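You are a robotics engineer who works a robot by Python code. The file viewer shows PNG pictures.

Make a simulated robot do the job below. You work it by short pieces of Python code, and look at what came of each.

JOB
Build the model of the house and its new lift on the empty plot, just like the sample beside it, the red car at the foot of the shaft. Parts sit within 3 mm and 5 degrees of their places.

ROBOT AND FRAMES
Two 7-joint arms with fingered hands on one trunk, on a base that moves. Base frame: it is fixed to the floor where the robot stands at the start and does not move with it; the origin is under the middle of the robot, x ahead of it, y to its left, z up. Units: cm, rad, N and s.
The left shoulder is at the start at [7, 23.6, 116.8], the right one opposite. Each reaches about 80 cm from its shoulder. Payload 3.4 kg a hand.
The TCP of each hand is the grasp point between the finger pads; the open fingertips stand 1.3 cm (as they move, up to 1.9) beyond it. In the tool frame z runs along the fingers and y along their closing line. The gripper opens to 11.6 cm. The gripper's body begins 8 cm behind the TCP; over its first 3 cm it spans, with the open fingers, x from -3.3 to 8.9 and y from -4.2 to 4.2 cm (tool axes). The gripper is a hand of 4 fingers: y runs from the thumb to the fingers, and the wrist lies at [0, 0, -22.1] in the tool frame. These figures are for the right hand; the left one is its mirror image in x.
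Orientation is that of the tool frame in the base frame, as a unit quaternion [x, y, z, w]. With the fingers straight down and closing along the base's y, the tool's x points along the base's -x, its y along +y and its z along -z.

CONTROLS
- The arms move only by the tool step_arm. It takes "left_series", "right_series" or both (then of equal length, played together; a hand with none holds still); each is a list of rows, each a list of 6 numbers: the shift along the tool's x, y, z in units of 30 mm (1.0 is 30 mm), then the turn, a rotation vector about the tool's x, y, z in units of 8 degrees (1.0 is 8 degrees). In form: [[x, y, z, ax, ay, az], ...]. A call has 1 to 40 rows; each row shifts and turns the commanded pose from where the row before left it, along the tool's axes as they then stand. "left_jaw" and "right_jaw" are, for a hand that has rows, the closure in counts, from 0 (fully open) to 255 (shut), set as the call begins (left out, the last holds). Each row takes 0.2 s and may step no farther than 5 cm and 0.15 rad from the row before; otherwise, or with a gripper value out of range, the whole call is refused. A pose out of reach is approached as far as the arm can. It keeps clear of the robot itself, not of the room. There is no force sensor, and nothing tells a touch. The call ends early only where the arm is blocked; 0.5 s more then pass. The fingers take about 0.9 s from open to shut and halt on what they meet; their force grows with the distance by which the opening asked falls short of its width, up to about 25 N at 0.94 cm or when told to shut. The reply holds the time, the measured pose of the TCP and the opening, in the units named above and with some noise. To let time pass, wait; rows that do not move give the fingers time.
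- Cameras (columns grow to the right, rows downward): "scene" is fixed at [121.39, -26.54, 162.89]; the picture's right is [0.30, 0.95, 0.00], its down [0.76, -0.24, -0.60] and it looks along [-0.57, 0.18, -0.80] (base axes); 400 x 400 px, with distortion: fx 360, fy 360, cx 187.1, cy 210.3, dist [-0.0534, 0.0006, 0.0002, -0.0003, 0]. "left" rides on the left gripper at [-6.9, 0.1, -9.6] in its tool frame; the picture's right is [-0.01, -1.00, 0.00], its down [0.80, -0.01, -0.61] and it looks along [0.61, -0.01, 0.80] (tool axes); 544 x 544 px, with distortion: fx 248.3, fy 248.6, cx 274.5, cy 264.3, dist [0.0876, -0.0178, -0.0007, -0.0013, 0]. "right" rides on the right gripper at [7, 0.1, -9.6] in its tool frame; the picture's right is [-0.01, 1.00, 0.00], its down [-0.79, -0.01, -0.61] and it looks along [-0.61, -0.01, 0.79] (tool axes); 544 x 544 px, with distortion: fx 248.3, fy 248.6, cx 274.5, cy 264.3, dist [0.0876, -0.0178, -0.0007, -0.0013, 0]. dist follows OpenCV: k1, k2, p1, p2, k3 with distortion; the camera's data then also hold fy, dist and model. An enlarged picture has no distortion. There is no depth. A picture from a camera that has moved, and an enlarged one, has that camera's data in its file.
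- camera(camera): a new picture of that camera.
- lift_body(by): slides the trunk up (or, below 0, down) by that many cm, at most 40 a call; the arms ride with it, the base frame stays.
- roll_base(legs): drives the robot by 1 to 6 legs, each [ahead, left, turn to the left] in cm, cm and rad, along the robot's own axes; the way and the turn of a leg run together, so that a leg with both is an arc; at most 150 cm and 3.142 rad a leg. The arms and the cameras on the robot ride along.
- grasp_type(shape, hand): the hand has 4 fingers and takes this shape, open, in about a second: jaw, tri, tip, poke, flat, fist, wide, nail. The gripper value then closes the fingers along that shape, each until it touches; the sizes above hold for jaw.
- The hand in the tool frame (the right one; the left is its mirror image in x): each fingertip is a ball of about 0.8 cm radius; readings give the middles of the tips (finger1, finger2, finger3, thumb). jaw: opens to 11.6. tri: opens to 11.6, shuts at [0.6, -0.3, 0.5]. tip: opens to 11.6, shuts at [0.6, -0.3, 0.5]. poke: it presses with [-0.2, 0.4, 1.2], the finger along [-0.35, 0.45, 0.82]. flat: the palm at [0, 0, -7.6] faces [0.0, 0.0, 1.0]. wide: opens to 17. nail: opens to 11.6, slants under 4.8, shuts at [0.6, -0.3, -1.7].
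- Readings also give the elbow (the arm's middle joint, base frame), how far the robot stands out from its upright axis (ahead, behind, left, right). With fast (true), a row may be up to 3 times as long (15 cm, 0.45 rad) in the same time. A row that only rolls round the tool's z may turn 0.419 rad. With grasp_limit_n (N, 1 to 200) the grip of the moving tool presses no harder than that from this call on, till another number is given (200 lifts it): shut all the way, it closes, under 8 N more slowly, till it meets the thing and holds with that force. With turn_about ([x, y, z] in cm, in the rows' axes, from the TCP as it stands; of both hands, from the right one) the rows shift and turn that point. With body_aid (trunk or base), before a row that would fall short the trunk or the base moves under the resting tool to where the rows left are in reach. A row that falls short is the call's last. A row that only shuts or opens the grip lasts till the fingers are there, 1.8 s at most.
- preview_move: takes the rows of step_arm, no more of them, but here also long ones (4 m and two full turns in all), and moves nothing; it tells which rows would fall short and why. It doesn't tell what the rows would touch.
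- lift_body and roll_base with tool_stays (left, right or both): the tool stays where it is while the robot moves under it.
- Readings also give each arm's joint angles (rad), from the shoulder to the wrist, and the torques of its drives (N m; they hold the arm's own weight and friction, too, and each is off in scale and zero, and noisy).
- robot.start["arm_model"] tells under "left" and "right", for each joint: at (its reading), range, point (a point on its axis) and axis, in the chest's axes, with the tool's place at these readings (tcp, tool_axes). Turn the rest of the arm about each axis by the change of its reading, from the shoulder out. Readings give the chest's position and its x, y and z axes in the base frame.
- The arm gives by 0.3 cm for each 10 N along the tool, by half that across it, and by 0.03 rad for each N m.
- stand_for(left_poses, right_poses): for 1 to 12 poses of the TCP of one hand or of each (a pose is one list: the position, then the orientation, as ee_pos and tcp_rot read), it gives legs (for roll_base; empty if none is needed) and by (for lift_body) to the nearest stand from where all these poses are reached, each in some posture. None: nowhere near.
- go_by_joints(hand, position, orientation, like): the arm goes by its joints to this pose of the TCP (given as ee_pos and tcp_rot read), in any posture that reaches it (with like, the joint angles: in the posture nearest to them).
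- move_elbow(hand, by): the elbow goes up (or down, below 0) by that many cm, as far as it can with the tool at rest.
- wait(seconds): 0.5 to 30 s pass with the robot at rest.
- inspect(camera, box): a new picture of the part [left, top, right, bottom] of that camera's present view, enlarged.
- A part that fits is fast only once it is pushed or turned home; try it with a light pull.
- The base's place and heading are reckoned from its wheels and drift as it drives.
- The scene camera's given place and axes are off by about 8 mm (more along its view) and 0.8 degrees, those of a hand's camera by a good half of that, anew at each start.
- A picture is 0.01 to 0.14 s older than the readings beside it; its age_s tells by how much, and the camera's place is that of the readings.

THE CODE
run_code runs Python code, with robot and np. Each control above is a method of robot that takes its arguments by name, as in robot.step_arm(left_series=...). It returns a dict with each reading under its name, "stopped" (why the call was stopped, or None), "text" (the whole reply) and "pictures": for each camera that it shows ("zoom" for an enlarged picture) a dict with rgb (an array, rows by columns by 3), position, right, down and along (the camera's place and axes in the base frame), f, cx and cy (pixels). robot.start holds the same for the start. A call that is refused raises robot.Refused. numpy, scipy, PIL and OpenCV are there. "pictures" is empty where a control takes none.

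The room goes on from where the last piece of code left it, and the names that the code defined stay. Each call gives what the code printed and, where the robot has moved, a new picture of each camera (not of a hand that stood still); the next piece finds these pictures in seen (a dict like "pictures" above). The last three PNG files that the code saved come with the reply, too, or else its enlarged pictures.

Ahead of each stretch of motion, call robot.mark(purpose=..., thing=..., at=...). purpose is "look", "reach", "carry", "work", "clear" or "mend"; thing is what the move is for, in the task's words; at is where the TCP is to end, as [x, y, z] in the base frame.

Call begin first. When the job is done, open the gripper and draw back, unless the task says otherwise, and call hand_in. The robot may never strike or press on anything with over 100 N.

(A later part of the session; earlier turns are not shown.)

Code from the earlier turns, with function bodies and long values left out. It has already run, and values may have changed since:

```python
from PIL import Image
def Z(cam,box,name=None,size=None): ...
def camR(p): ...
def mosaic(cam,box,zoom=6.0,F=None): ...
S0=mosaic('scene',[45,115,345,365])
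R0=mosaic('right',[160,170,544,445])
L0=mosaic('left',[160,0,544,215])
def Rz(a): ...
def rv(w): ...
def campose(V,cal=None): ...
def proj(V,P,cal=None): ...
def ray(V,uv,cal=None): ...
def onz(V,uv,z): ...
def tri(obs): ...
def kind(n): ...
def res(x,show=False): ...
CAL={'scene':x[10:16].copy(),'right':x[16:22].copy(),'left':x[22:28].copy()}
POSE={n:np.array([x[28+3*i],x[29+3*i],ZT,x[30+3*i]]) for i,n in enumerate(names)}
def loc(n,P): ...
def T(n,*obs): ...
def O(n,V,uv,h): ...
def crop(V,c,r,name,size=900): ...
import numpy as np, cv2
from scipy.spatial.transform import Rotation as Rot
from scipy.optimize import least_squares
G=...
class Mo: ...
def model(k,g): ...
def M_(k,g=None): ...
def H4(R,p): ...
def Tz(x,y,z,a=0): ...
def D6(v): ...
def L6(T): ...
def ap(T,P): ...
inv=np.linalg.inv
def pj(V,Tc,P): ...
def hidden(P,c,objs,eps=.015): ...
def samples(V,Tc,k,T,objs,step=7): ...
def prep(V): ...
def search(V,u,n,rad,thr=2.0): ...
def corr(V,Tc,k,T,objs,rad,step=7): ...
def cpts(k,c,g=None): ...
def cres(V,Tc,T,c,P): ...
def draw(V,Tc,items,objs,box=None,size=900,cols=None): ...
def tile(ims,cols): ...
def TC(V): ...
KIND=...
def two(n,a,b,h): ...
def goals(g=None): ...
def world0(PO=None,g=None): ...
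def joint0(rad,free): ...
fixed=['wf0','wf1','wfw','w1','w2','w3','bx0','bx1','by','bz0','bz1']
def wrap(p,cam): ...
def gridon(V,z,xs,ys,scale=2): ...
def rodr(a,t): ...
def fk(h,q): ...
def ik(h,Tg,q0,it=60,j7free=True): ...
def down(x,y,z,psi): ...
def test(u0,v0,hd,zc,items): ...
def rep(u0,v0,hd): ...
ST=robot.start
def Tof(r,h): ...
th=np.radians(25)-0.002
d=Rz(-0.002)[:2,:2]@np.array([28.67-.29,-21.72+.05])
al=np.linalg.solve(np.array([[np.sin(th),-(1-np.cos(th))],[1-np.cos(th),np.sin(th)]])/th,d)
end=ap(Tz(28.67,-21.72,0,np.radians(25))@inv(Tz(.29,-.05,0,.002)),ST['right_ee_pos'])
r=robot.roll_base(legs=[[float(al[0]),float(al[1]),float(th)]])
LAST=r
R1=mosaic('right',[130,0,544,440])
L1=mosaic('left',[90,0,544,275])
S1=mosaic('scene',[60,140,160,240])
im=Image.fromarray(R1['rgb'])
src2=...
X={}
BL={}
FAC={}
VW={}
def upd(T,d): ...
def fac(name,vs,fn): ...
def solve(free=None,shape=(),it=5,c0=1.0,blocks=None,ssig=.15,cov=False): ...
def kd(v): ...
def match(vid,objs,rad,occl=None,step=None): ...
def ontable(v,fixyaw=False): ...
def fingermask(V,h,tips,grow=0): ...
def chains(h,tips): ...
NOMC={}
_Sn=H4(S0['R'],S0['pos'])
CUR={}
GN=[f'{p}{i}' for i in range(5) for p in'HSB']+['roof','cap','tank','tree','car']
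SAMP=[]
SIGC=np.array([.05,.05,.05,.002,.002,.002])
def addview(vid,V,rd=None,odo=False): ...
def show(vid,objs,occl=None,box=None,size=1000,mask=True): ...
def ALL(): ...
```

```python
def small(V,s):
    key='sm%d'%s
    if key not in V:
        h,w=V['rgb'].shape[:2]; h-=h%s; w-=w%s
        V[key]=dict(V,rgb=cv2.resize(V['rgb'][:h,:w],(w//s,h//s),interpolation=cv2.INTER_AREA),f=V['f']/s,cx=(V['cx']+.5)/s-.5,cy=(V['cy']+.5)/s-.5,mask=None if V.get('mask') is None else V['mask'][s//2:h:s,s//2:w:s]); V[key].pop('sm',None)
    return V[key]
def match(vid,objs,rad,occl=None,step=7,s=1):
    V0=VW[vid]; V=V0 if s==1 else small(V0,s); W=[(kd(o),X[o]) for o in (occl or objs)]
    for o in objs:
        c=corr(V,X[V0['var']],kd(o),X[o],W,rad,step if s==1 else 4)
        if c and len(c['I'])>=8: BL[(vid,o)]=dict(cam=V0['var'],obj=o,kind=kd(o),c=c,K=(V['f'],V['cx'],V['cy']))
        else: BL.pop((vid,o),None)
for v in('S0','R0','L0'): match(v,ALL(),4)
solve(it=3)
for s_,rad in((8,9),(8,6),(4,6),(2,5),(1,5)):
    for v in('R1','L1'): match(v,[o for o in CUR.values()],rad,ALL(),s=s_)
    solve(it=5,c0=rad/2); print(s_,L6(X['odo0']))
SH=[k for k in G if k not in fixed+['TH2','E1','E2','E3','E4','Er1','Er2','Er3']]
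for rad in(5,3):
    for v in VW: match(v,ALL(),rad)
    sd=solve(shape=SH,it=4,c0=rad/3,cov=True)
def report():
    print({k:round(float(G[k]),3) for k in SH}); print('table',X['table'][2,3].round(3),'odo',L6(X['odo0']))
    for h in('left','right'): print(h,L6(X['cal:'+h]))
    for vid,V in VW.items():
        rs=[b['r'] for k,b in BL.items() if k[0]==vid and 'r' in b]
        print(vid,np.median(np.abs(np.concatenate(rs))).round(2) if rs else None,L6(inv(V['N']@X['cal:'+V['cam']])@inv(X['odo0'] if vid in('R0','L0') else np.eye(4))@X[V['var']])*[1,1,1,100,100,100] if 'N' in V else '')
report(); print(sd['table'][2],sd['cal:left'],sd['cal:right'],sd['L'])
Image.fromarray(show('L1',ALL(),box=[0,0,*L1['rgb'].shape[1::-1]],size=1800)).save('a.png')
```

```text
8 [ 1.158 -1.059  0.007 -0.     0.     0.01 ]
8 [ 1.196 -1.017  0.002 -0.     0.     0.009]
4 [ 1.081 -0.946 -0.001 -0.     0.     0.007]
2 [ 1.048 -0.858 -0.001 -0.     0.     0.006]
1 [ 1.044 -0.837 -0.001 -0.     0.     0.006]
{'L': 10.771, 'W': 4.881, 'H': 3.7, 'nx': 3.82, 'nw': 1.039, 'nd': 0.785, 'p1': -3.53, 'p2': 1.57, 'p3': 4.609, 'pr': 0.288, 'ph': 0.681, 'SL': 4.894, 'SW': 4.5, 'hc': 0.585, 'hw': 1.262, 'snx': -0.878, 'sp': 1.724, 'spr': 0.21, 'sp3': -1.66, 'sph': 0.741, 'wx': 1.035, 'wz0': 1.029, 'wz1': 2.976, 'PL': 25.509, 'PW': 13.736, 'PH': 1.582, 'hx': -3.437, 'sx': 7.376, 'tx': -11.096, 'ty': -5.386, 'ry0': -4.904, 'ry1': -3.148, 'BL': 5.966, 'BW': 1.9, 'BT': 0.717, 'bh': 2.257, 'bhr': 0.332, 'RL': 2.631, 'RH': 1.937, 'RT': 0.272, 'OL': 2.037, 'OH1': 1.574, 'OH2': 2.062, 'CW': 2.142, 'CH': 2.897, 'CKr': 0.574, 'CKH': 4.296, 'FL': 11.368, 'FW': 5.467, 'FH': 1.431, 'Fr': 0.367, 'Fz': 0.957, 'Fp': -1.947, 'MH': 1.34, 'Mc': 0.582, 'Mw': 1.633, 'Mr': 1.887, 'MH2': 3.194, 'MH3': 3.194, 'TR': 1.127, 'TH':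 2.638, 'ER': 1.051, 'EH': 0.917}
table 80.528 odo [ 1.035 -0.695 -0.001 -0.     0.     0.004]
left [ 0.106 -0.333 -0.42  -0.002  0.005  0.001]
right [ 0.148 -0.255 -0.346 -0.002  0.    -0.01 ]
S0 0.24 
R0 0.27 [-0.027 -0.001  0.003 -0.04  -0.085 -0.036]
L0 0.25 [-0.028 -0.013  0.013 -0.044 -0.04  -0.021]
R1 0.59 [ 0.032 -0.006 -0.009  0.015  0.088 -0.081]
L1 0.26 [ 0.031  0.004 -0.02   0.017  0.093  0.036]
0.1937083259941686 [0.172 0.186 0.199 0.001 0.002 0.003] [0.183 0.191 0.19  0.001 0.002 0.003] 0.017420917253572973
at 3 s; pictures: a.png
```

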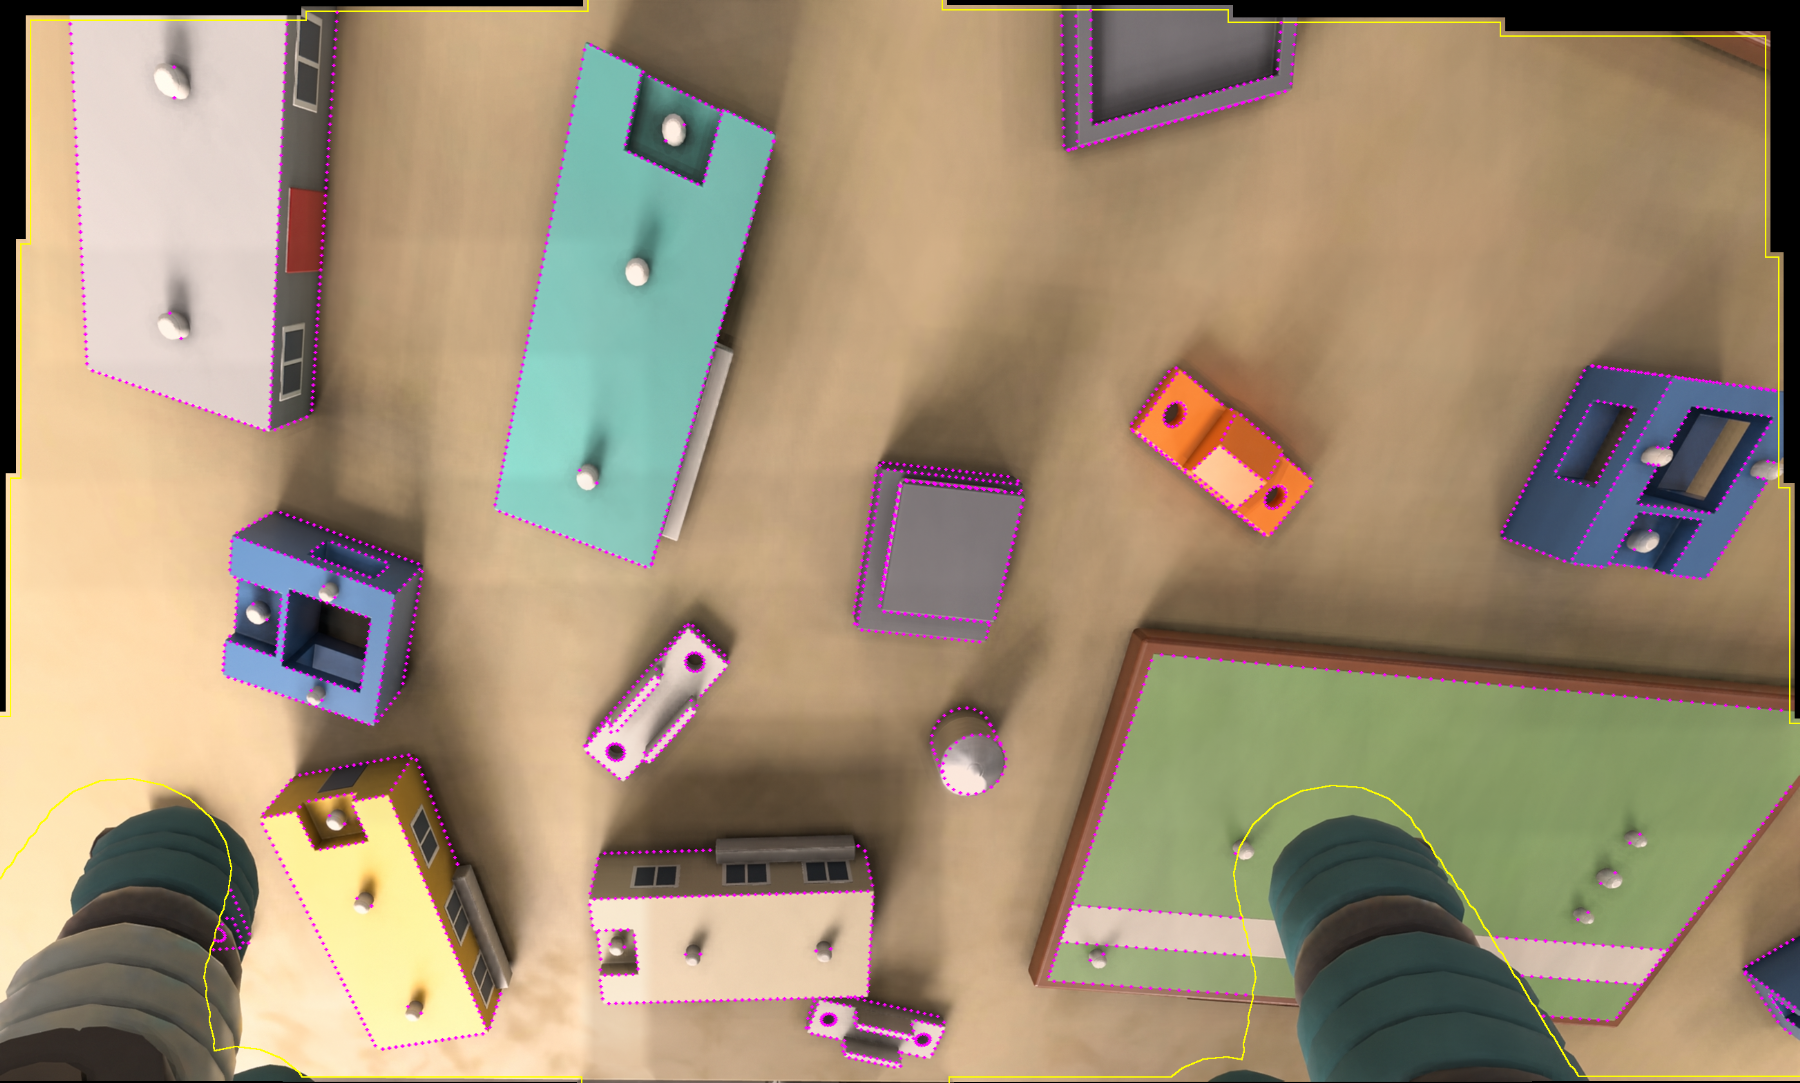

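```python
TIPV={}; ims=[]
for h in('left','right'):
    for j,c in enumerate([(131,232),(428,232),(158,288),(402,288)]):
        V=wrap(Z(h,[c[0]-45,c[1]-45,c[0]+45,c[1]+45]),h); TIPV[h,j]=V
        im=V['rgb'].copy(); Tt=inv(NOMC[h]@X['cal:'+h])
        for t in LAST[h+'_fingertips']:
            q=ap(Tt,np.sign(t)*np.array([1.9,6.6,.5])); d=np.linalg.norm(q); a_=q/d; e1=np.cross(a_,[0,1,.1]); e1/=np.linalg.norm(e1); e2=np.cross(a_,e1); s_=.8/d
            tt=np.arange(40)*np.pi/20; D=a_*np.sqrt(1-s_*s_)+s_*(np.cos(tt)[:,None]*e1+np.sin(tt)[:,None]*e2)
            for p in V['f']*D[:,:2]/D[:,2:]+[V['cx'],V['cy']]: cv2.circle(im,(int(p[0]),int(p[1])),2,(255,0,255),-1)
        ims.append(cv2.resize(im,(450,450),interpolation=cv2.INTER_AREA))
Image.fromarray(tile(ims,4)).save('a.png')
```

```text
at 3 s; pictures: a.png
```

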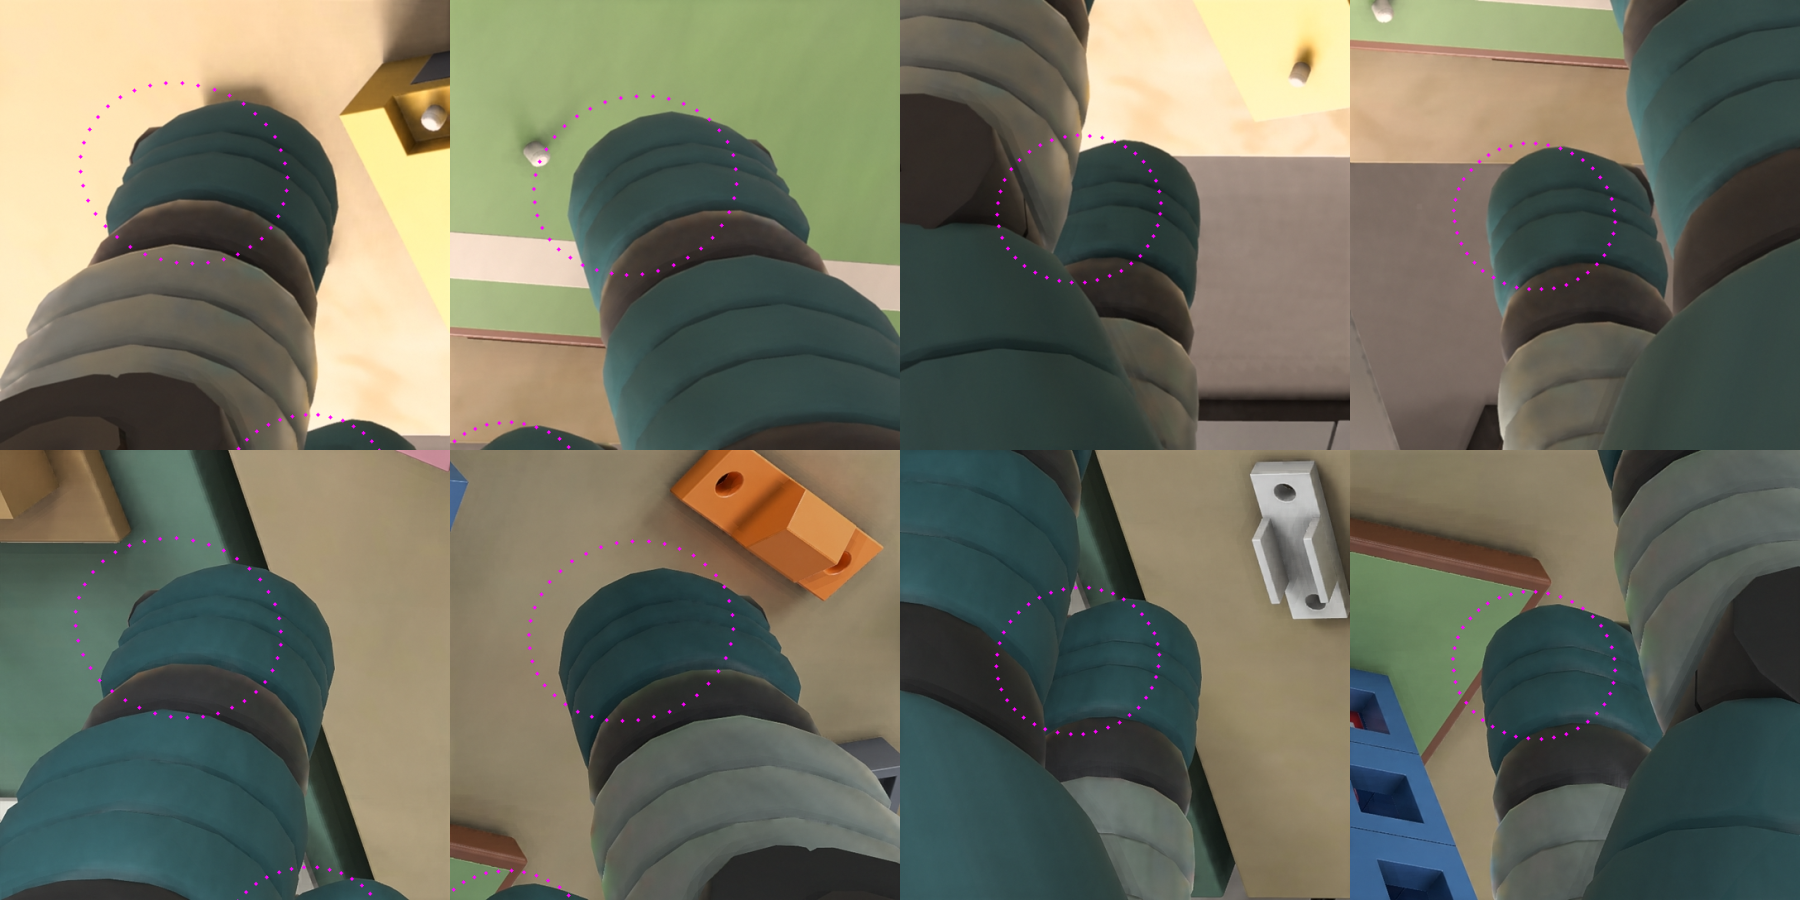

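```python
tp={('left',0):[(200,106),(235,100),(275,107),(305,127),(330,165),(337,205)],('left',1):[(720,123),(672,112),(632,121),(595,150),(574,180),(568,212)],
('left',2):[(1095,146),(1125,140),(1160,148),(1185,170),(1198,200),(1200,225)],('left',3):[(1600,156),(1562,147),(1527,155),(1503,174),(1490,197),(1488,220)],
('right',0):[(190,572),(235,564),(270,571),(302,592),(327,630),(334,668)],('right',1):[(705,577),(662,568),(620,577),(585,605),(565,638),(559,672)],
('right',2):[(1095,606),(1125,600),(1162,608),(1186,630),(1199,658),(1201,680)],('right',3):[(1595,613),(1558,604),(1522,612),(1498,632),(1485,658),(1482,680)]}
for h in('left','right'):
    D=[];Cn=[]
    for j in range(4):
        V=TIPV[h,j]; u=(np.array(tp[h,j],float)%450+.5)*544/450-.5
        d=np.c_[(u-[V['cx'],V['cy']])/V['f'],np.ones(6)]; d/=np.linalg.norm(d,axis=1,keepdims=True); D.append(d)
        sx=1 if h=='right' else -1; Cn+=[[sx*(1.9 if j<2 else -1.9),sx*(-6.6 if j%2==0 else 6.6),.5]]*6
    D=np.vstack(D); Cn=np.array(Cn)
    def fn(T,D=D,Cn=Cn,h=h,r=.8): return (np.linalg.norm(np.cross(ap(inv(NOMC[h]@T),Cn),D),axis=1)-r)/.08
    s=least_squares(lambda v:np.r_[fn(D6(np.r_[v[:3],L6(X['cal:'+h])[3:]]),r=v[3])],np.r_[0,0,0,.8]); print(h,s.x,(s.fun*.08).std())
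    fac('tips'+h,['cal:'+h],fn)
src2=src2.replace('[.2,.2,.2,5,5,5]','[.02,.02,.02,1,1,1]'); _k=(X,BL,FAC,VW,match); exec(src2); X,BL,FAC,VW,match=_k
solve(it=8)
for v in('R0','L0','R1','L1'): VW[v]['mask']=fingermask(VW[v],VW[v]['cam'],VW[v]['rd'][VW[v]['cam']+'_fingertips'],.08)
for rad in(7,5,3,3):
    for v in VW: match(v,ALL(),rad)
    sd=solve(shape=SH,it=4,c0=rad/3,cov=True)
report(); print(sd['table'][2],sd['cal:left'],sd['cal:right'],sd['L'])
Image.fromarray(show('R1',ALL(),box=[200,100,1900,2500],size=1700)).save('a.png')
```

```text
left [-0.302 -0.381 -0.614  0.762] 0.02296047176485427
right [-0.252 -0.397 -0.596  0.775] 0.018163843288380298
{'L': 10.92, 'W': 4.947, 'H': 3.76, 'nx': 3.87, 'nw': 1.053, 'nd': 0.794, 'p1': -3.581, 'p2': 1.591, 'p3': 4.671, 'pr': 0.293, 'ph': 0.682, 'SL': 4.955, 'SW': 4.558, 'hc': 0.594, 'hw': 1.278, 'snx': -0.891, 'sp': 1.745, 'spr': 0.216, 'sp3': -1.689, 'sph': 0.742, 'wx': 1.049, 'wz0': 1.107, 'wz1': 3.076, 'PL': 25.864, 'PW': 13.916, 'PH': 1.602, 'hx': -3.49, 'sx': 7.463, 'tx': -11.247, 'ty': -5.457, 'ry0': -4.968, 'ry1': -3.191, 'BL': 6.049, 'BW': 1.924, 'BT': 0.725, 'bh': 2.287, 'bhr': 0.338, 'RL': 2.653, 'RH': 1.965, 'RT': 0.274, 'OL': 2.059, 'OH1': 1.619, 'OH2': 2.123, 'CW': 2.168, 'CH': 2.944, 'CKr': 0.582, 'CKH': 4.375, 'FL': 11.53, 'FW': 5.538, 'FH': 1.565, 'Fr': 0.372, 'Fz': 0.957, 'Fp': -1.968, 'MH': 1.378, 'Mc': 0.61, 'Mw': 1.665, 'Mr': 1.929, 'MH2': 3.271, 'MH3': 3.271, 'TR': 1.178, 'TH': 2.597, 'ER': 1.074, 'EH': 0.925}
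table 80.082 odo [ 0.73  -0.563 -0.001 -0.     0.     0.003]
left [-0.224 -0.403 -0.548 -0.002  0.002  0.003]
right [-0.189 -0.414 -0.508 -0.002 -0.001 -0.01 ]
S0 0.19 
R0 0.23 [ 0.035  0.012  0.021 -0.054  0.024  0.056]
L0 0.22 [ 0.032  0.007  0.03  -0.114  0.135  0.018]
R1 0.25 [ 0.099 -0.01   0.01   0.027  0.302 -0.086]
L1 0.22 [ 0.098  0.026 -0.034  0.029  0.224  0.102]
0.05649782670990754 [0.035 0.028 0.045 0.001 0.002 0.002] [0.034 0.028 0.044 0.001 0.002 0.002] 0.012850661727915467
at 3 s; pictures: a.png
```

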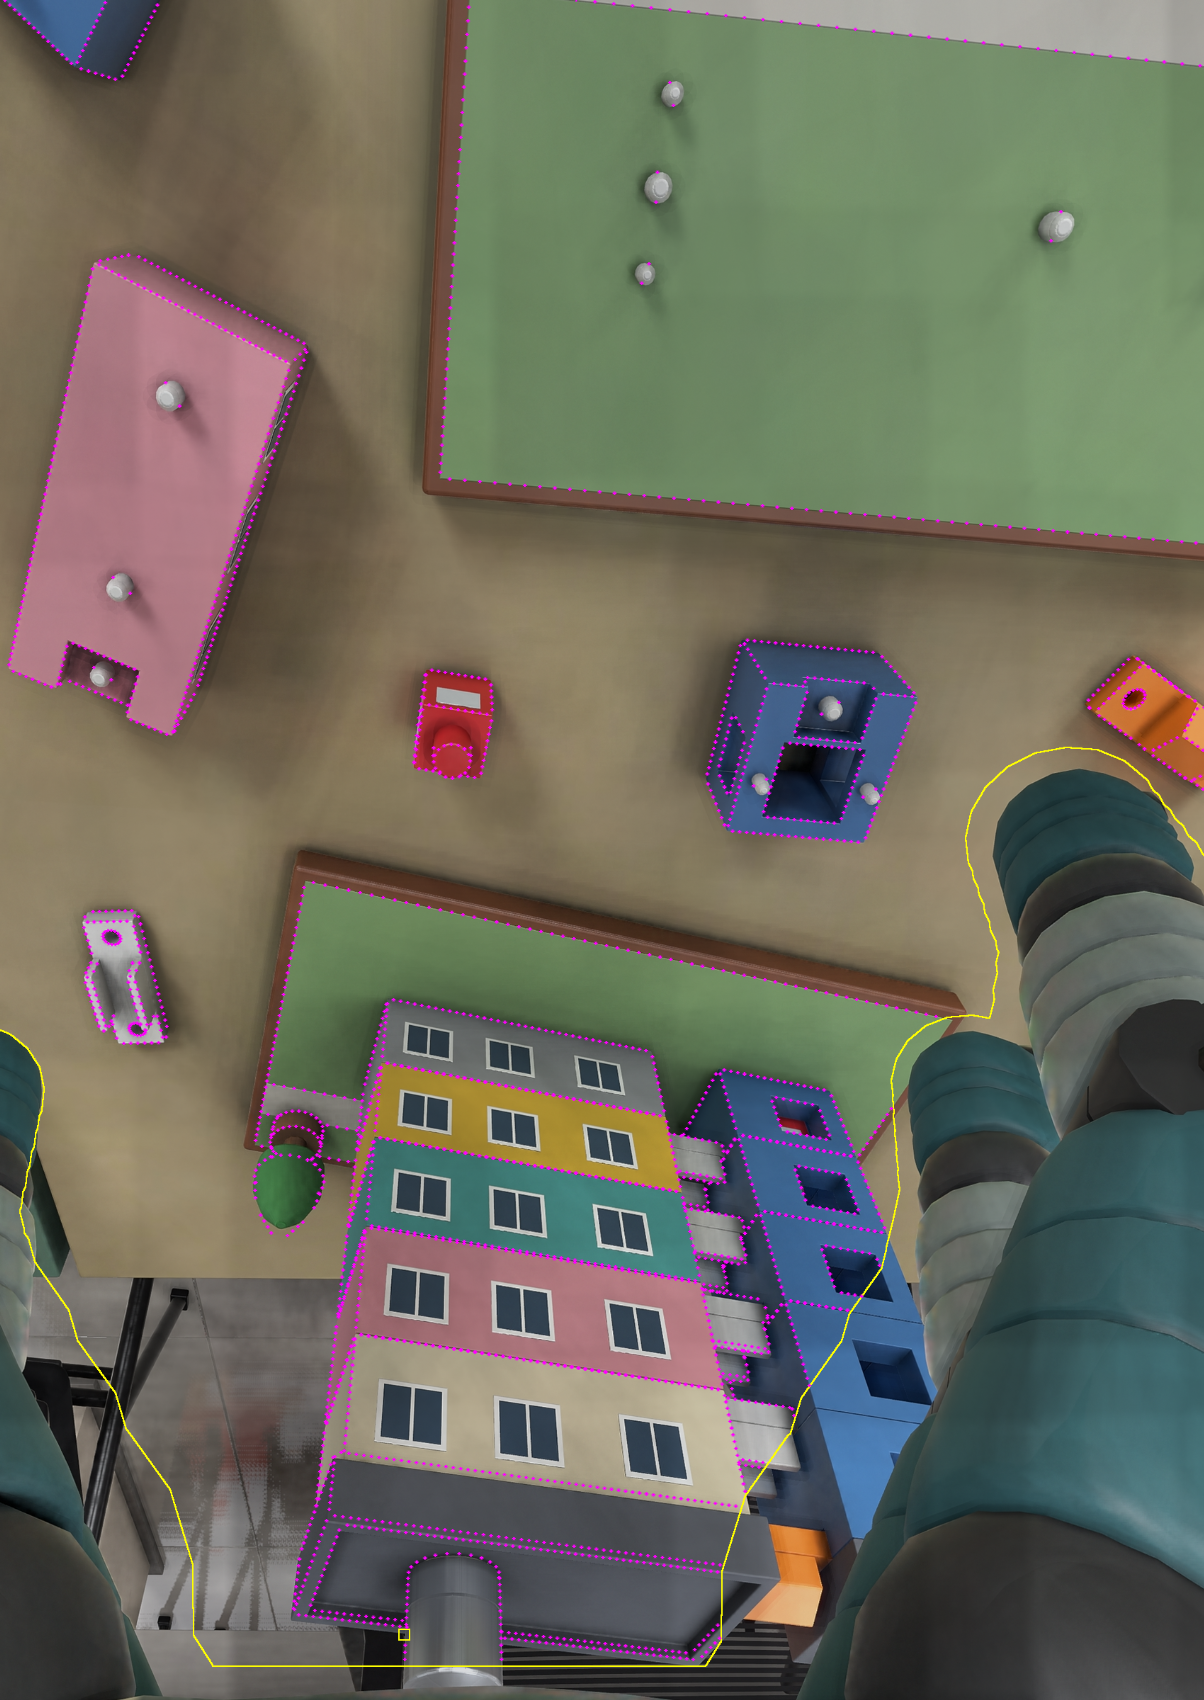

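```python
src3=r'''
from scipy.interpolate import BSpline
def psi_of(T): return np.arctan2(T[1,0],T[0,0])
def wr(a): return (a+np.pi)%(2*np.pi)-np.pi
def hand_now(h):
    p=robot.camera(camera=h)['pictures'][h]; return H4(camR(p),p['position'])@inv(NOMC[h])
def plan(T0,T1,via=(),dpsi=None,turn=(0,1),v=4.0,vend=None,v0=None):
    P=np.array([T0[:3,3],*via,T1[:3,3]],float); k=min(2,len(P)-1); n=len(P)
    t=np.r_[[0]*k,np.linspace(0,1,n-k+1),[1]*k]; D=BSpline(t,P,k)(np.linspace(0,1,600))
    ds=np.linalg.norm(np.diff(D,axis=0),axis=1); s=np.r_[0,np.cumsum(ds)]; Lg=s[-1]; u=s/Lg if Lg>1e-6 else np.linspace(0,1,600)
    if dpsi is None: dpsi=wr(psi_of(T1)-psi_of(T0))
    w=np.clip((u-turn[0])/(turn[1]-turn[0]),0,1); w=.5*w+.5*w*w*(3-2*w)
    tl=Rot.from_matrix((Rz(dpsi)@T0[:3,:3]).T@T1[:3,:3]).as_rotvec()
    vv=np.full(599,v)
    if vend: vv=np.minimum(vv,np.sqrt(vend**2+1.4*(Lg-s[1:])))
    if v0: vv=np.minimum(vv,np.sqrt(v0**2+1.4*s[1:]))
    c=np.r_[0,np.cumsum(np.maximum(np.maximum(ds/vv,np.abs(np.diff(w))*(abs(dpsi)+np.linalg.norm(tl))/.142),1e-9))]
    N=int(np.ceil(c[-1]))
    sp=np.ones(max(N,1)) if N<3 else np.r_[.35,.7,np.ones(N-2),.65,.3]
    cs=np.cumsum(sp)/sp.sum()*c[-1]; out=[]
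    for x in cs:
        p=[np.interp(x,c,D[:,i]) for i in range(3)]; a=np.interp(x,c,w)
        out.append(H4(Rz(a*dpsi)@T0[:3,:3]@rv(a*tl),p))
    return out
def rows_of(T0,Ts):
    R=[]
    for T in Ts:
        d=L6(inv(T0)@T); R.append([float(x) for x in np.r_[d[:3]/3,np.degrees(d[3:])/8]]); T0=T
    return R
def jawc(w): return int(round(np.clip(255*(1-w/11.6),0,255)))
def hand_pts(h,tips):
    P=[];R=[]
    for ch in chains(h,tips):
        for (p,r),(p2,r2) in zip(ch,ch[1:]):
            for t in np.linspace(0,1,4): P.append(p+(p2-p)*t); R.append(r+(r2-r)*t)
    sx=1 if h=='right' else -1
    for x in(-2.3,0,2.3):
        for y in(-3.2,0,3.2): P.append([x*sx,y,-9]); R.append(1)
    for x in(4,6,7.9):
        for y in(-2,0,2): P.append([x*sx,y,-9]); R.append(1)
    for z in(-13,-17,-21): P.append([0,0,z]); R.append(5)
    for x in(5,8): P.append([x*sx,0,-12]); R.append(2.5)
    return np.array(P,float),np.array(R)
def sdist(P,o,T=None):
    B=M_(kd(o)).B; p=ap(inv(X[o] if T is None else T),P); q=np.maximum(B[None,:,:3]-p[:,None],p[:,None]-B[None,:,3:])
    return (np.linalg.norm(np.maximum(q,0),axis=2)+np.minimum(q.max(2),0)).min(1)
def clear(h,Ts,tips,held=None,skip=(),lim=1.5):
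    Ts=[CMD[h]]+list(Ts); T2=[]
    for a,b in zip(Ts,Ts[1:]):
        d=L6(inv(a)@b); T2+=[a@D6(d*f) for f in(.33,.67,1)]
    P,R=hand_pts(h,tips); W=np.vstack([ap(T,P) for T in T2]); RR=np.tile(R,len(T2)); out={}
    if held:
        S=M_(kd(held[0])).S; S=S[np.abs(M_(kd(held[0])).N).sum(1)==0]; Q=ap(held[1],np.vstack([S[:,0]+(S[:,1]-S[:,0])*f for f in(0,.25,.5,.75)])); WQ=np.vstack([ap(T,Q) for T in T2])
    for o in ALL():
        if held and o==held[0] or o in skip: continue
        if np.linalg.norm(W-X[o][:3,3],axis=1).min()>22: continue
        d=sdist(W,o)-RR
        if d.min()<lim: out[o]=(round(float(d.min()),2),int(d.argmin()//len(P)//3))
        if held:
            d=sdist(WQ,o)
            if d.min()<lim: out['held-'+o]=(round(float(d.min()),2),int(d.argmin()//len(Q)//3))
    out['table']=round(float((W[:,2]-RR).min()-X['table'][2,3]),2)
    o='left' if h=='right' else 'right'; P2,R2=hand_pts(o,LAST[o+'_fingertips']); W2=ap(CMD[o],P2)
    out['other hand']=round(float((np.linalg.norm(W[:,None]-W2[None],axis=2)-RR[:,None]-R2[None]).min()),1)
    return out
def preview(h,Ts):
    r=robot.preview_move(**{h+'_series':rows_of(CMD[h],Ts)}); return r['text']
LOG=[]
def go(h,Ts,w=None,**kw):
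    global LAST
    a={h+'_series':rows_of(CMD[h],Ts)}
    if w is not None: a[h+'_jaw']=jawc(w)
    r=robot.step_arm(**a,**kw); LAST=r; CMD[h]=Ts[-1].copy(); Tn=hand_now(h); Tr=Tof(r,h)
    LOG.append(dict(h=h,cmd=CMD[h].copy(),cam=Tn,rd=Tr,r={k:v for k,v in r.items() if k!='pictures'}))
    print(f"t {r['time']} rows {len(Ts)} stopped {r['stopped']} width {r[h+'_width']} | cam-cmd",Tn[:3,3]-CMD[h][:3,3],np.degrees(Rot.from_matrix(Tn[:3,:3]@CMD[h][:3,:3].T).as_rotvec()).round(2),'| read-cam',(Tr[:3,3]-Tn[:3,3]).round(2),'q',np.round(r[h+'_joint angles'],2),'chest',r['chest position'][2])
    if r['stopped']: print(r['text'])
    return r
def mark(p,thing,T): robot.mark(purpose=p,thing=thing,at=[round(float(v),1) for v in T[:3,3]])
def up(T,dz): T=T.copy(); T[2,3]+=dz; return T
'''
open('mv.py','w').write(src3); exec(src3)
CMD={h:hand_now(h) for h in('left','right')}
for h in CMD: print(CMD[h])
r=robot.grasp_type(shape='tip',hand='right'); LAST=r; print(r['text'])
print(X['car@0'][:3,3],np.degrees(psi_of(X['car@0'])),X['plot@0'][:3,3],np.degrees(psi_of(X['plot@0'])))
```

```text
[[ -0.905  -0.426  -0.001  60.867]
 [ -0.426   0.905  -0.      9.055]
 [  0.001   0.     -1.    108.61 ]
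 [  0.      0.      0.      1.   ]]
[[ -0.905  -0.425  -0.001  73.595]
 [ -0.425   0.905  -0.002 -28.722]
 [  0.002  -0.001  -1.    104.546]
 [  0.      0.      0.      1.   ]]
time: 3.9
left_ee_pos: [61.14, 9.05, 108.74]
left_tcp_rot: [-0.218, 0.976, 0.001, -0.001]
left_width: 11.6
left_shape: jaw
left_fingertips: [[-1.88, 6.66, 0.51], [1.87, 6.59, 0.5], [1.93, -6.63, 0.51], [-1.92, -6.65, 0.55]]
left_joint angles: [1.55, 0.688, -1.1, 1.881, -1.44, 2.011, -0.353]
left_joint torques: [17.26, 1.39, 9.72, -1.09, -0.01, 0.15, -0.09]
left_elbow: [39.38, 26.54, 117.58]
right_ee_pos: [73.52, -28.71, 104.46]
right_tcp_rot: [-0.218, 0.976, -0.001, -0.001]
right_width: 11.62
right_shape: tip
right_fingertips: [[1.89, 6.53, 0.53], [-1.87, 6.62, 0.57], [-1.93, -6.58, 0.44], [1.89, -6.59, 0.49]]
right_joint angles: [1.203, 1.11, -0.813, 2.182, -1.457, 2.009, 2.604]
right_joint torques: [10.23, 3.23, 6.39, 0.1, -0.03, -0.11, 0.17]
right_elbow: [67.96, -55.8, 113.56]
trunk travel left (down, up): [-67.5, 26.5]
robot x, y, heading: [29.12, -21.7, 0.443]
stands out: [51.7, 26.3, 46.1, 54.6]
chest position: [29.31, -21.69, 116.79]
chest axes: [[0.9048, 0.4258, -0.0026], [-0.4258, 0.9048, 0.0005], [0.0026, 0.0007, 1.0]]
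[ 79.478 -26.343  80.084] 15.655423259326406 [ 61.856 -20.169  80.088] -69.21426127222055
at 4 s; pictures: scene
```

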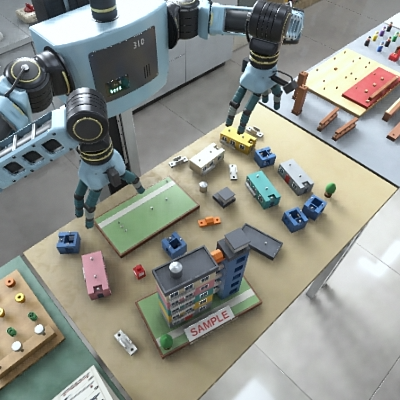

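```python
h='right'; ps=psi_of(X['car@0'])-np.pi
Tg=down(*ap(X['car@0'],[0,0,0])[:2],87.5,ps)@Tz(-.95,0,0)
Ts=plan(CMD[h],Tg,via=[Tg[:3,3]+[0,0,7]],turn=(0,.7))
print(clear(h,Ts,LAST['right_fingertips']),preview(h,Ts))
mark('reach','red car',Tg)
r=go(h,Ts,w=4.2); print(r['right_fingertips'])
```

```text
{'table': 5.99, 'other hand': 25.0} every row is in reach
right fingertips at the last pose, as now bent (base frame): [[76.7, -20.1, 87.1], [80.3, -19.1, 87.1], [83.9, -31.8, 87.1], [80.3, -32.8, 87.1]]
t 6.3 rows 7 stopped None width 4.11 | cam-cmd [ 0.063  0.246 -0.02 ] [0.19 0.05 0.12] | read-cam [-0.04 -0.2   0.08] q [ 1.04  1.04 -1.17  1.91 -1.84  1.59  2.55] chest 117.02
[[1.96, 2.89, 0.48], [-1.87, 2.85, 0.53], [-1.87, -2.86, 0.55], [1.96, -2.89, 0.51]]
at 6 s; pictures: scene, right
```

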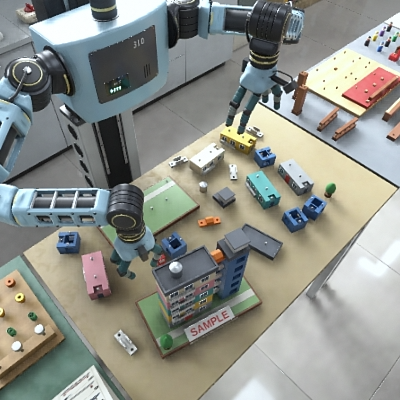

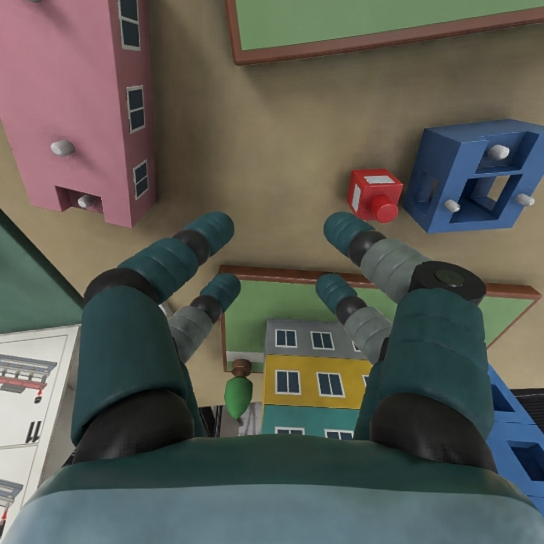

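```python
print(LAST['text'])
R2=mosaic('right',[0,0,544,440],zoom=4); addview('R2',R2,LAST)
Image.fromarray(show('R2',ALL(),box=[0,0,*R2['rgb'].shape[1::-1]],size=1400)).save('a.png')
S2=mosaic('scene',[90,200,210,320]); addview('S2',S2)
Image.fromarray(show('S2',ALL(),box=[0,0,*S2['rgb'].shape[1::-1]],size=1000)).save('b.png')
```

```text
time: 6.3
left_ee_pos: [61.14, 9.06, 108.74]
left_tcp_rot: [-0.218, 0.976, 0.0, 0.0]
left_width: 11.6
left_shape: jaw
left_fingertips: [[-1.88, 6.66, 0.51], [1.87, 6.59, 0.5], [1.93, -6.63, 0.51], [-1.92, -6.65, 0.55]]
left_joint angles: [1.546, 0.689, -1.101, 1.885, -1.442, 2.009, -0.351]
left_joint torques: [17.25, 0.67, 9.62, -0.87, -0.09, 0.15, -0.08]
left_elbow: [39.19, 26.15, 117.9]
right_ee_pos: [80.42, -26.04, 87.56]
right_tcp_rot: [-0.139, 0.99, 0.001, -0.001]
right_width: 4.11
right_shape: tip
right_fingertips: [[1.96, 2.89, 0.48], [-1.87, 2.85, 0.53], [-1.87, -2.86, 0.55], [1.96, -2.89, 0.51]]
right_joint angles: [1.044, 1.038, -1.173, 1.908, -1.836, 1.59, 2.546]
right_joint torques: [11.63, 4.48, 7.34, 2.89, 0.04, -0.12, 0.2]
right_elbow: [68.07, -53.88, 109.78]
right joints allow a turn about the tool's z of: [0.349, -5.585]
trunk travel left (down, up): [-67.5, 26.5]
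robot x, y, heading: [29.12, -21.69, 0.443]
stands out: [51.7, 26.3, 46.2, 53.1]
chest position: [29.26, -21.78, 117.02]
chest axes: [[0.9048, 0.4258, -0.0027], [-0.4258, 0.9048, 0.0004], [0.0027, 0.0008, 1.0]]
at 6 s; pictures: a.png, b.png
```

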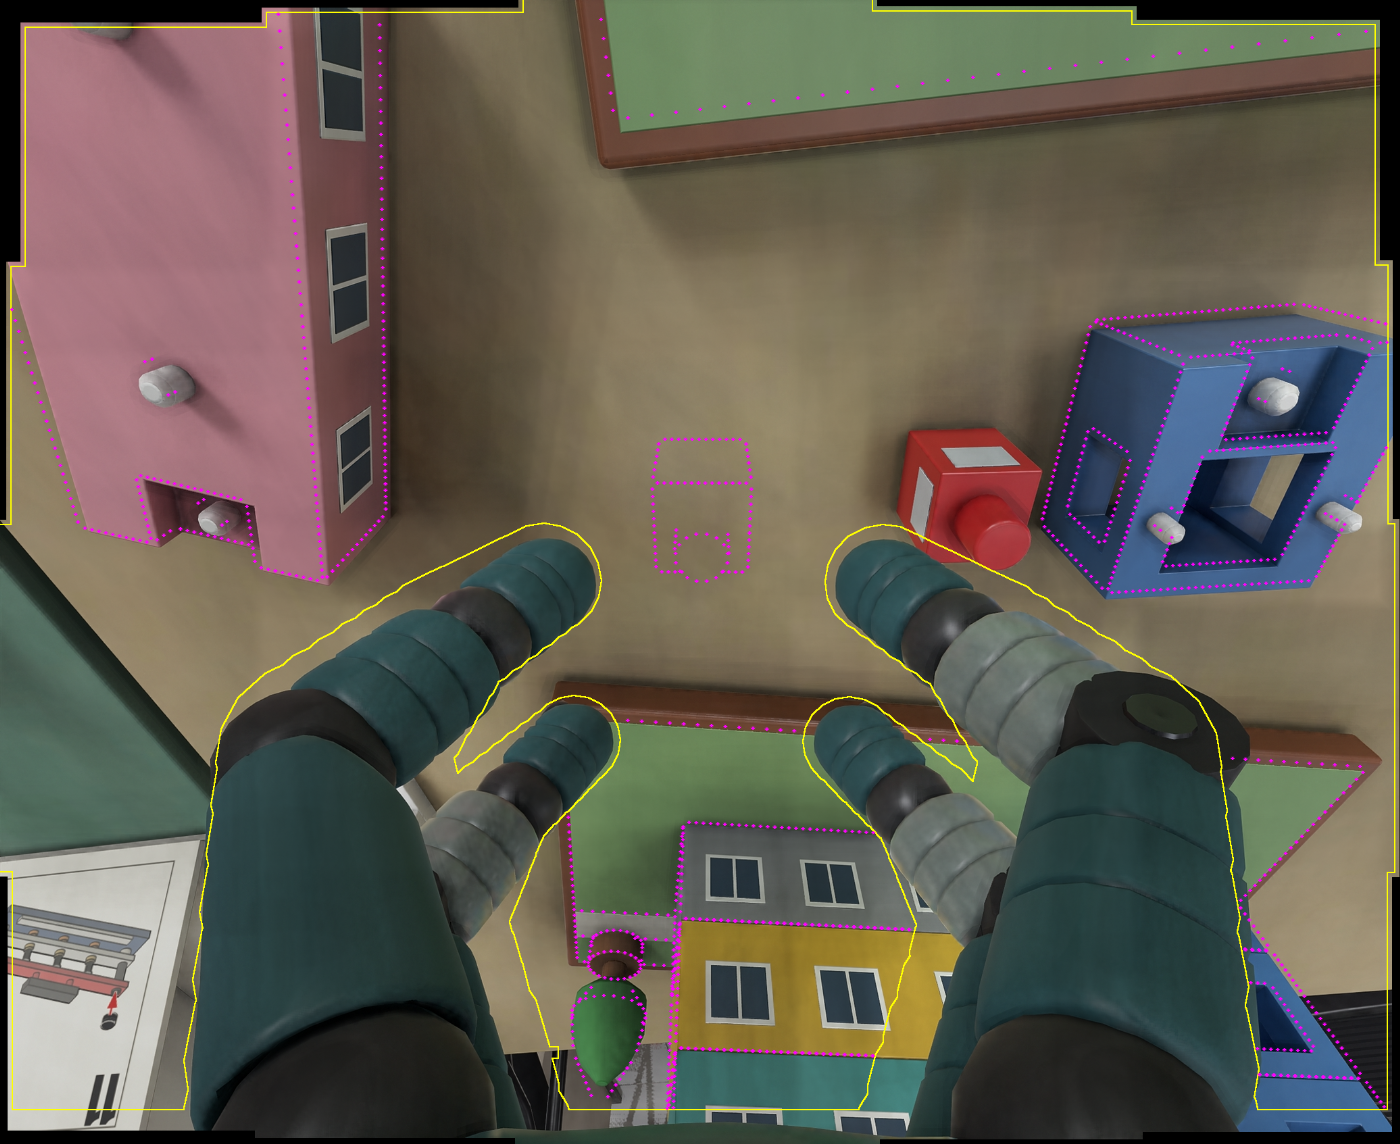

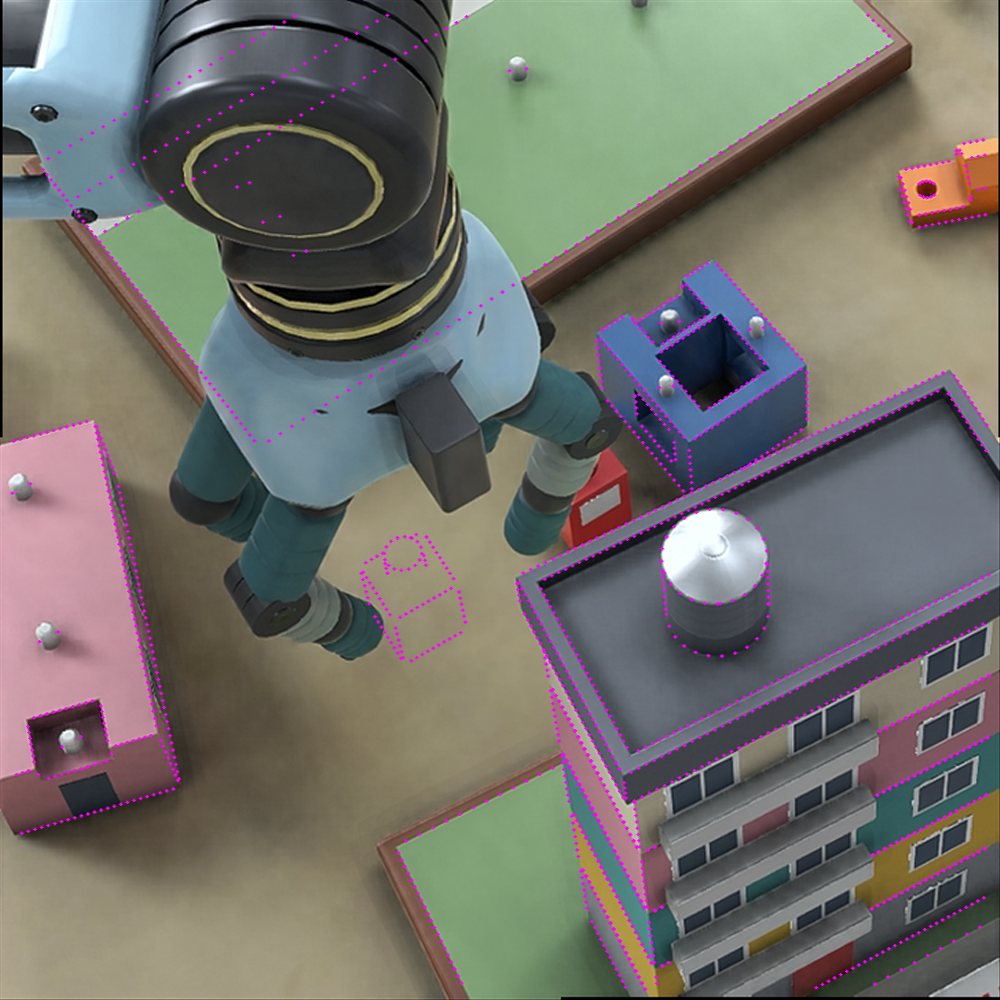

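```python
def newinst(n,T,table=True):
    k=int(CUR[n].split('@')[1])+1; v=f'{n}@{k}'; X[v]=T.copy(); CUR[n]=v
    if table: ontable(v,n in('tank','tree'))
    return v
def vray(vid,uv):
    V=VW[vid]; T=X[V['var']]; d=T[:3,:3]@[(uv[0]-V['cx'])/V['f'],(uv[1]-V['cy'])/V['f'],1]; return T[:3,3],d
def vz(vid,uv,z): p,d=vray(vid,uv); return p+d*(z-p[2])/d[2]
def register(vid,objs,free,sched=((8,6),(4,5),(2,5),(1,5),(1,3))):
    for s_,rad in sched:
        match(vid,objs,rad,ALL(),s=s_); solve(free,it=5,c0=rad/3,blocks=[(vid,o) for o in objs] if False else None)
SIGC[:]=[.1,.1,.1,.002,.002,.002]
stat=[o for o in ALL() if o!='car@0']
register('R2',stat,['cam:R2'])
sc=R2['rgb'].shape[1]/1400
p=vz('R2',np.array([(917+1042)/2,472])*sc,X['table'][2,3]+2.94); print(p)
T_=X['car@0'].copy(); T_[:2,3]=p[:2]+1.08*T_[:2,0]; v=newinst('car',T_)
register('R2',[v],[v]); print(X[v][:3,3],np.degrees(psi_of(X[v])))
for rad in(4,3):
    match('R2',ALL(),rad); sd=solve(shape=SH,it=4,c0=rad/3,cov=True)
report()
Th=X['cam:R2']@inv(NOMC['right']@X['cal:right']); print('vision hand',Th[:3,3],'cmd',CMD['right'][:3,3],'cam',LOG[-1]['cam'][:3,3],'rd',LOG[-1]['rd'][:3,3])
print(X[v][:3,3],np.degrees(psi_of(X[v])),X['shB@0'][:3,3],np.degrees(psi_of(X['shB@0'])))
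Image.fromarray(show('R2',[v,'shB@0'],size=1000)).save('a.png')
```

```text
[ 76.435 -21.028  83.022]
[ 77.383 -20.464  80.082] 17.540470970420813
{'L': 10.888, 'W': 4.932, 'H': 3.747, 'nx': 3.859, 'nw': 1.051, 'nd': 0.791, 'p1': -3.565, 'p2': 1.592, 'p3': 4.661, 'pr': 0.293, 'ph': 0.682, 'SL': 4.941, 'SW': 4.544, 'hc': 0.592, 'hw': 1.274, 'snx': -0.889, 'sp': 1.739, 'spr': 0.216, 'sp3': -1.685, 'sph': 0.742, 'wx': 1.045, 'wz0': 1.102, 'wz1': 3.068, 'PL': 25.788, 'PW': 13.877, 'PH': 1.598, 'hx': -3.484, 'sx': 7.443, 'tx': -11.213, 'ty': -5.441, 'ry0': -4.954, 'ry1': -3.182, 'BL': 6.031, 'BW': 1.919, 'BT': 0.722, 'bh': 2.281, 'bhr': 0.337, 'RL': 2.645, 'RH': 1.959, 'RT': 0.273, 'OL': 2.053, 'OH1': 1.614, 'OH2': 2.117, 'CW': 2.16, 'CH': 2.943, 'CKr': 0.587, 'CKH': 4.346, 'FL': 11.497, 'FW': 5.522, 'FH': 1.56, 'Fr': 0.371, 'Fz': 0.957, 'Fp': -1.963, 'MH': 1.373, 'Mc': 0.608, 'Mw': 1.66, 'Mr': 1.924, 'MH2': 3.261, 'MH3': 3.261, 'TR': 1.175, 'TH': 2.589, 'ER': 1.071, 'EH': 0.913}
table 80.176 odo [ 0.872 -0.493 -0.001 -0.     0.     0.002]
left [-0.248 -0.411 -0.538 -0.002  0.003  0.003]
right [-0.217 -0.411 -0.537 -0.001 -0.001 -0.011]
S0 0.19 
R0 0.22 [ 0.115  0.033  0.077 -0.072 -0.021  0.058]
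L0 0.22 [ 0.106  0.039  0.067 -0.09   0.113 -0.037]
R1 0.24 [0.184 0.034 0.082 0.007 0.178 0.017]
L1 0.23 [ 0.198 -0.004 -0.047  0.051  0.119  0.142]
R2 0.23 [-0.001 -0.044 -0.131  0.032  0.036 -0.149]
S2 None 
vision hand [ 80.34  -25.87   87.555] cmd [ 80.392 -26.086  87.5  ] cam [ 80.455 -25.841  87.48 ] rd [ 80.42 -26.04  87.56]
[ 77.391 -20.427  80.176] 17.540462177993245 [ 75.024 -15.808  80.173] 19.794084918559296
at 6 s; pictures: a.png
```

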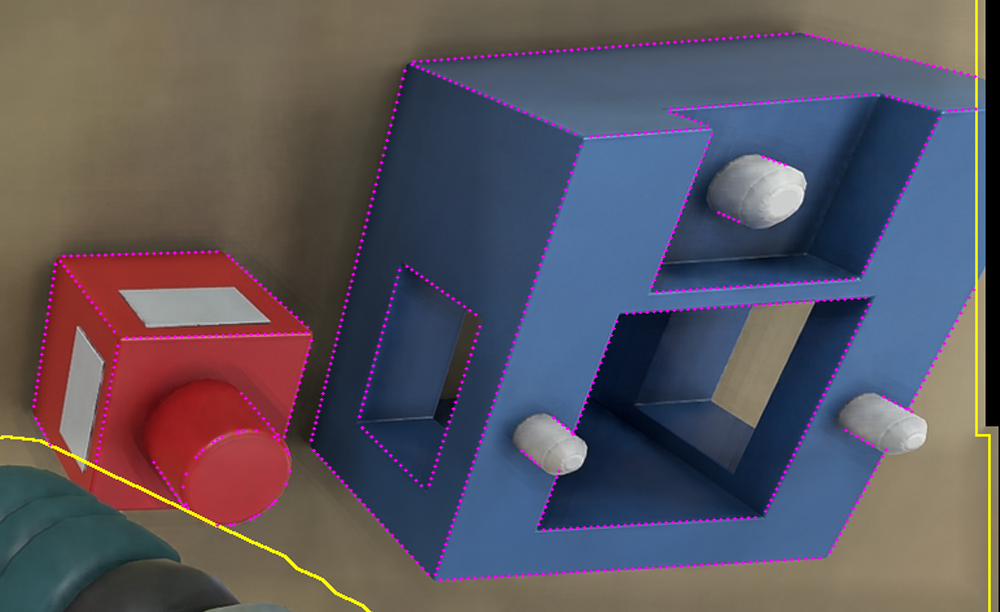

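```python
def chains(h,tips):
    out=[]; sx=1 if h=='right' else -1
    for t,(bx,by) in zip(np.array(tips,float),((1.9,1),(-1.9,1),(-1.9,-1),(1.9,-1))):
        b=np.array([bx*sx,by*2.6,-7.6]); d=t-b; Ln=np.linalg.norm(d); o=np.array([0,by,0.]); o=o-d*(o@d)/Ln**2; o/=np.linalg.norm(o)
        bu=np.sqrt(max(9.25**2-Ln**2,0))*.42
        out.append([(t,.82),(b+d*.80+o*bu*.52,.8),(b+d*.46+o*bu*1.05,1.15),(b,1.15)])
    return out
h='right'; ps=psi_of(X[CUR['car']])+np.pi/2
Tg=down(*X[CUR['car']][:2,3],86.8,ps)@Tz(-1.2,0,0)
dp=wr(ps-psi_of(CMD[h]))%(2*np.pi); print(np.degrees(dp))
Ts=plan(CMD[h],Tg,via=[[76.5,-25.5,88.5],[75.5,-23,88.5]],dpsi=dp)
print(len(Ts),clear(h,Ts,LAST['right_fingertips'],lim=4),preview(h,Ts))
```

```text
271.88503891866685
36 {'shB@0': (2.28, 35), 'car@1': (2.16, 35), 's_roof': (3.7, 23), 'table': 5.25, 'other hand': 19.1} every row is in reach
right fingertips at the last pose, as now bent (base frame): [[79.8, -18.8, 86.4], [81.0, -22.4, 86.4], [75.4, -24.1, 86.4], [74.3, -20.5, 86.4]]
at 6 s; pictures: scene
```

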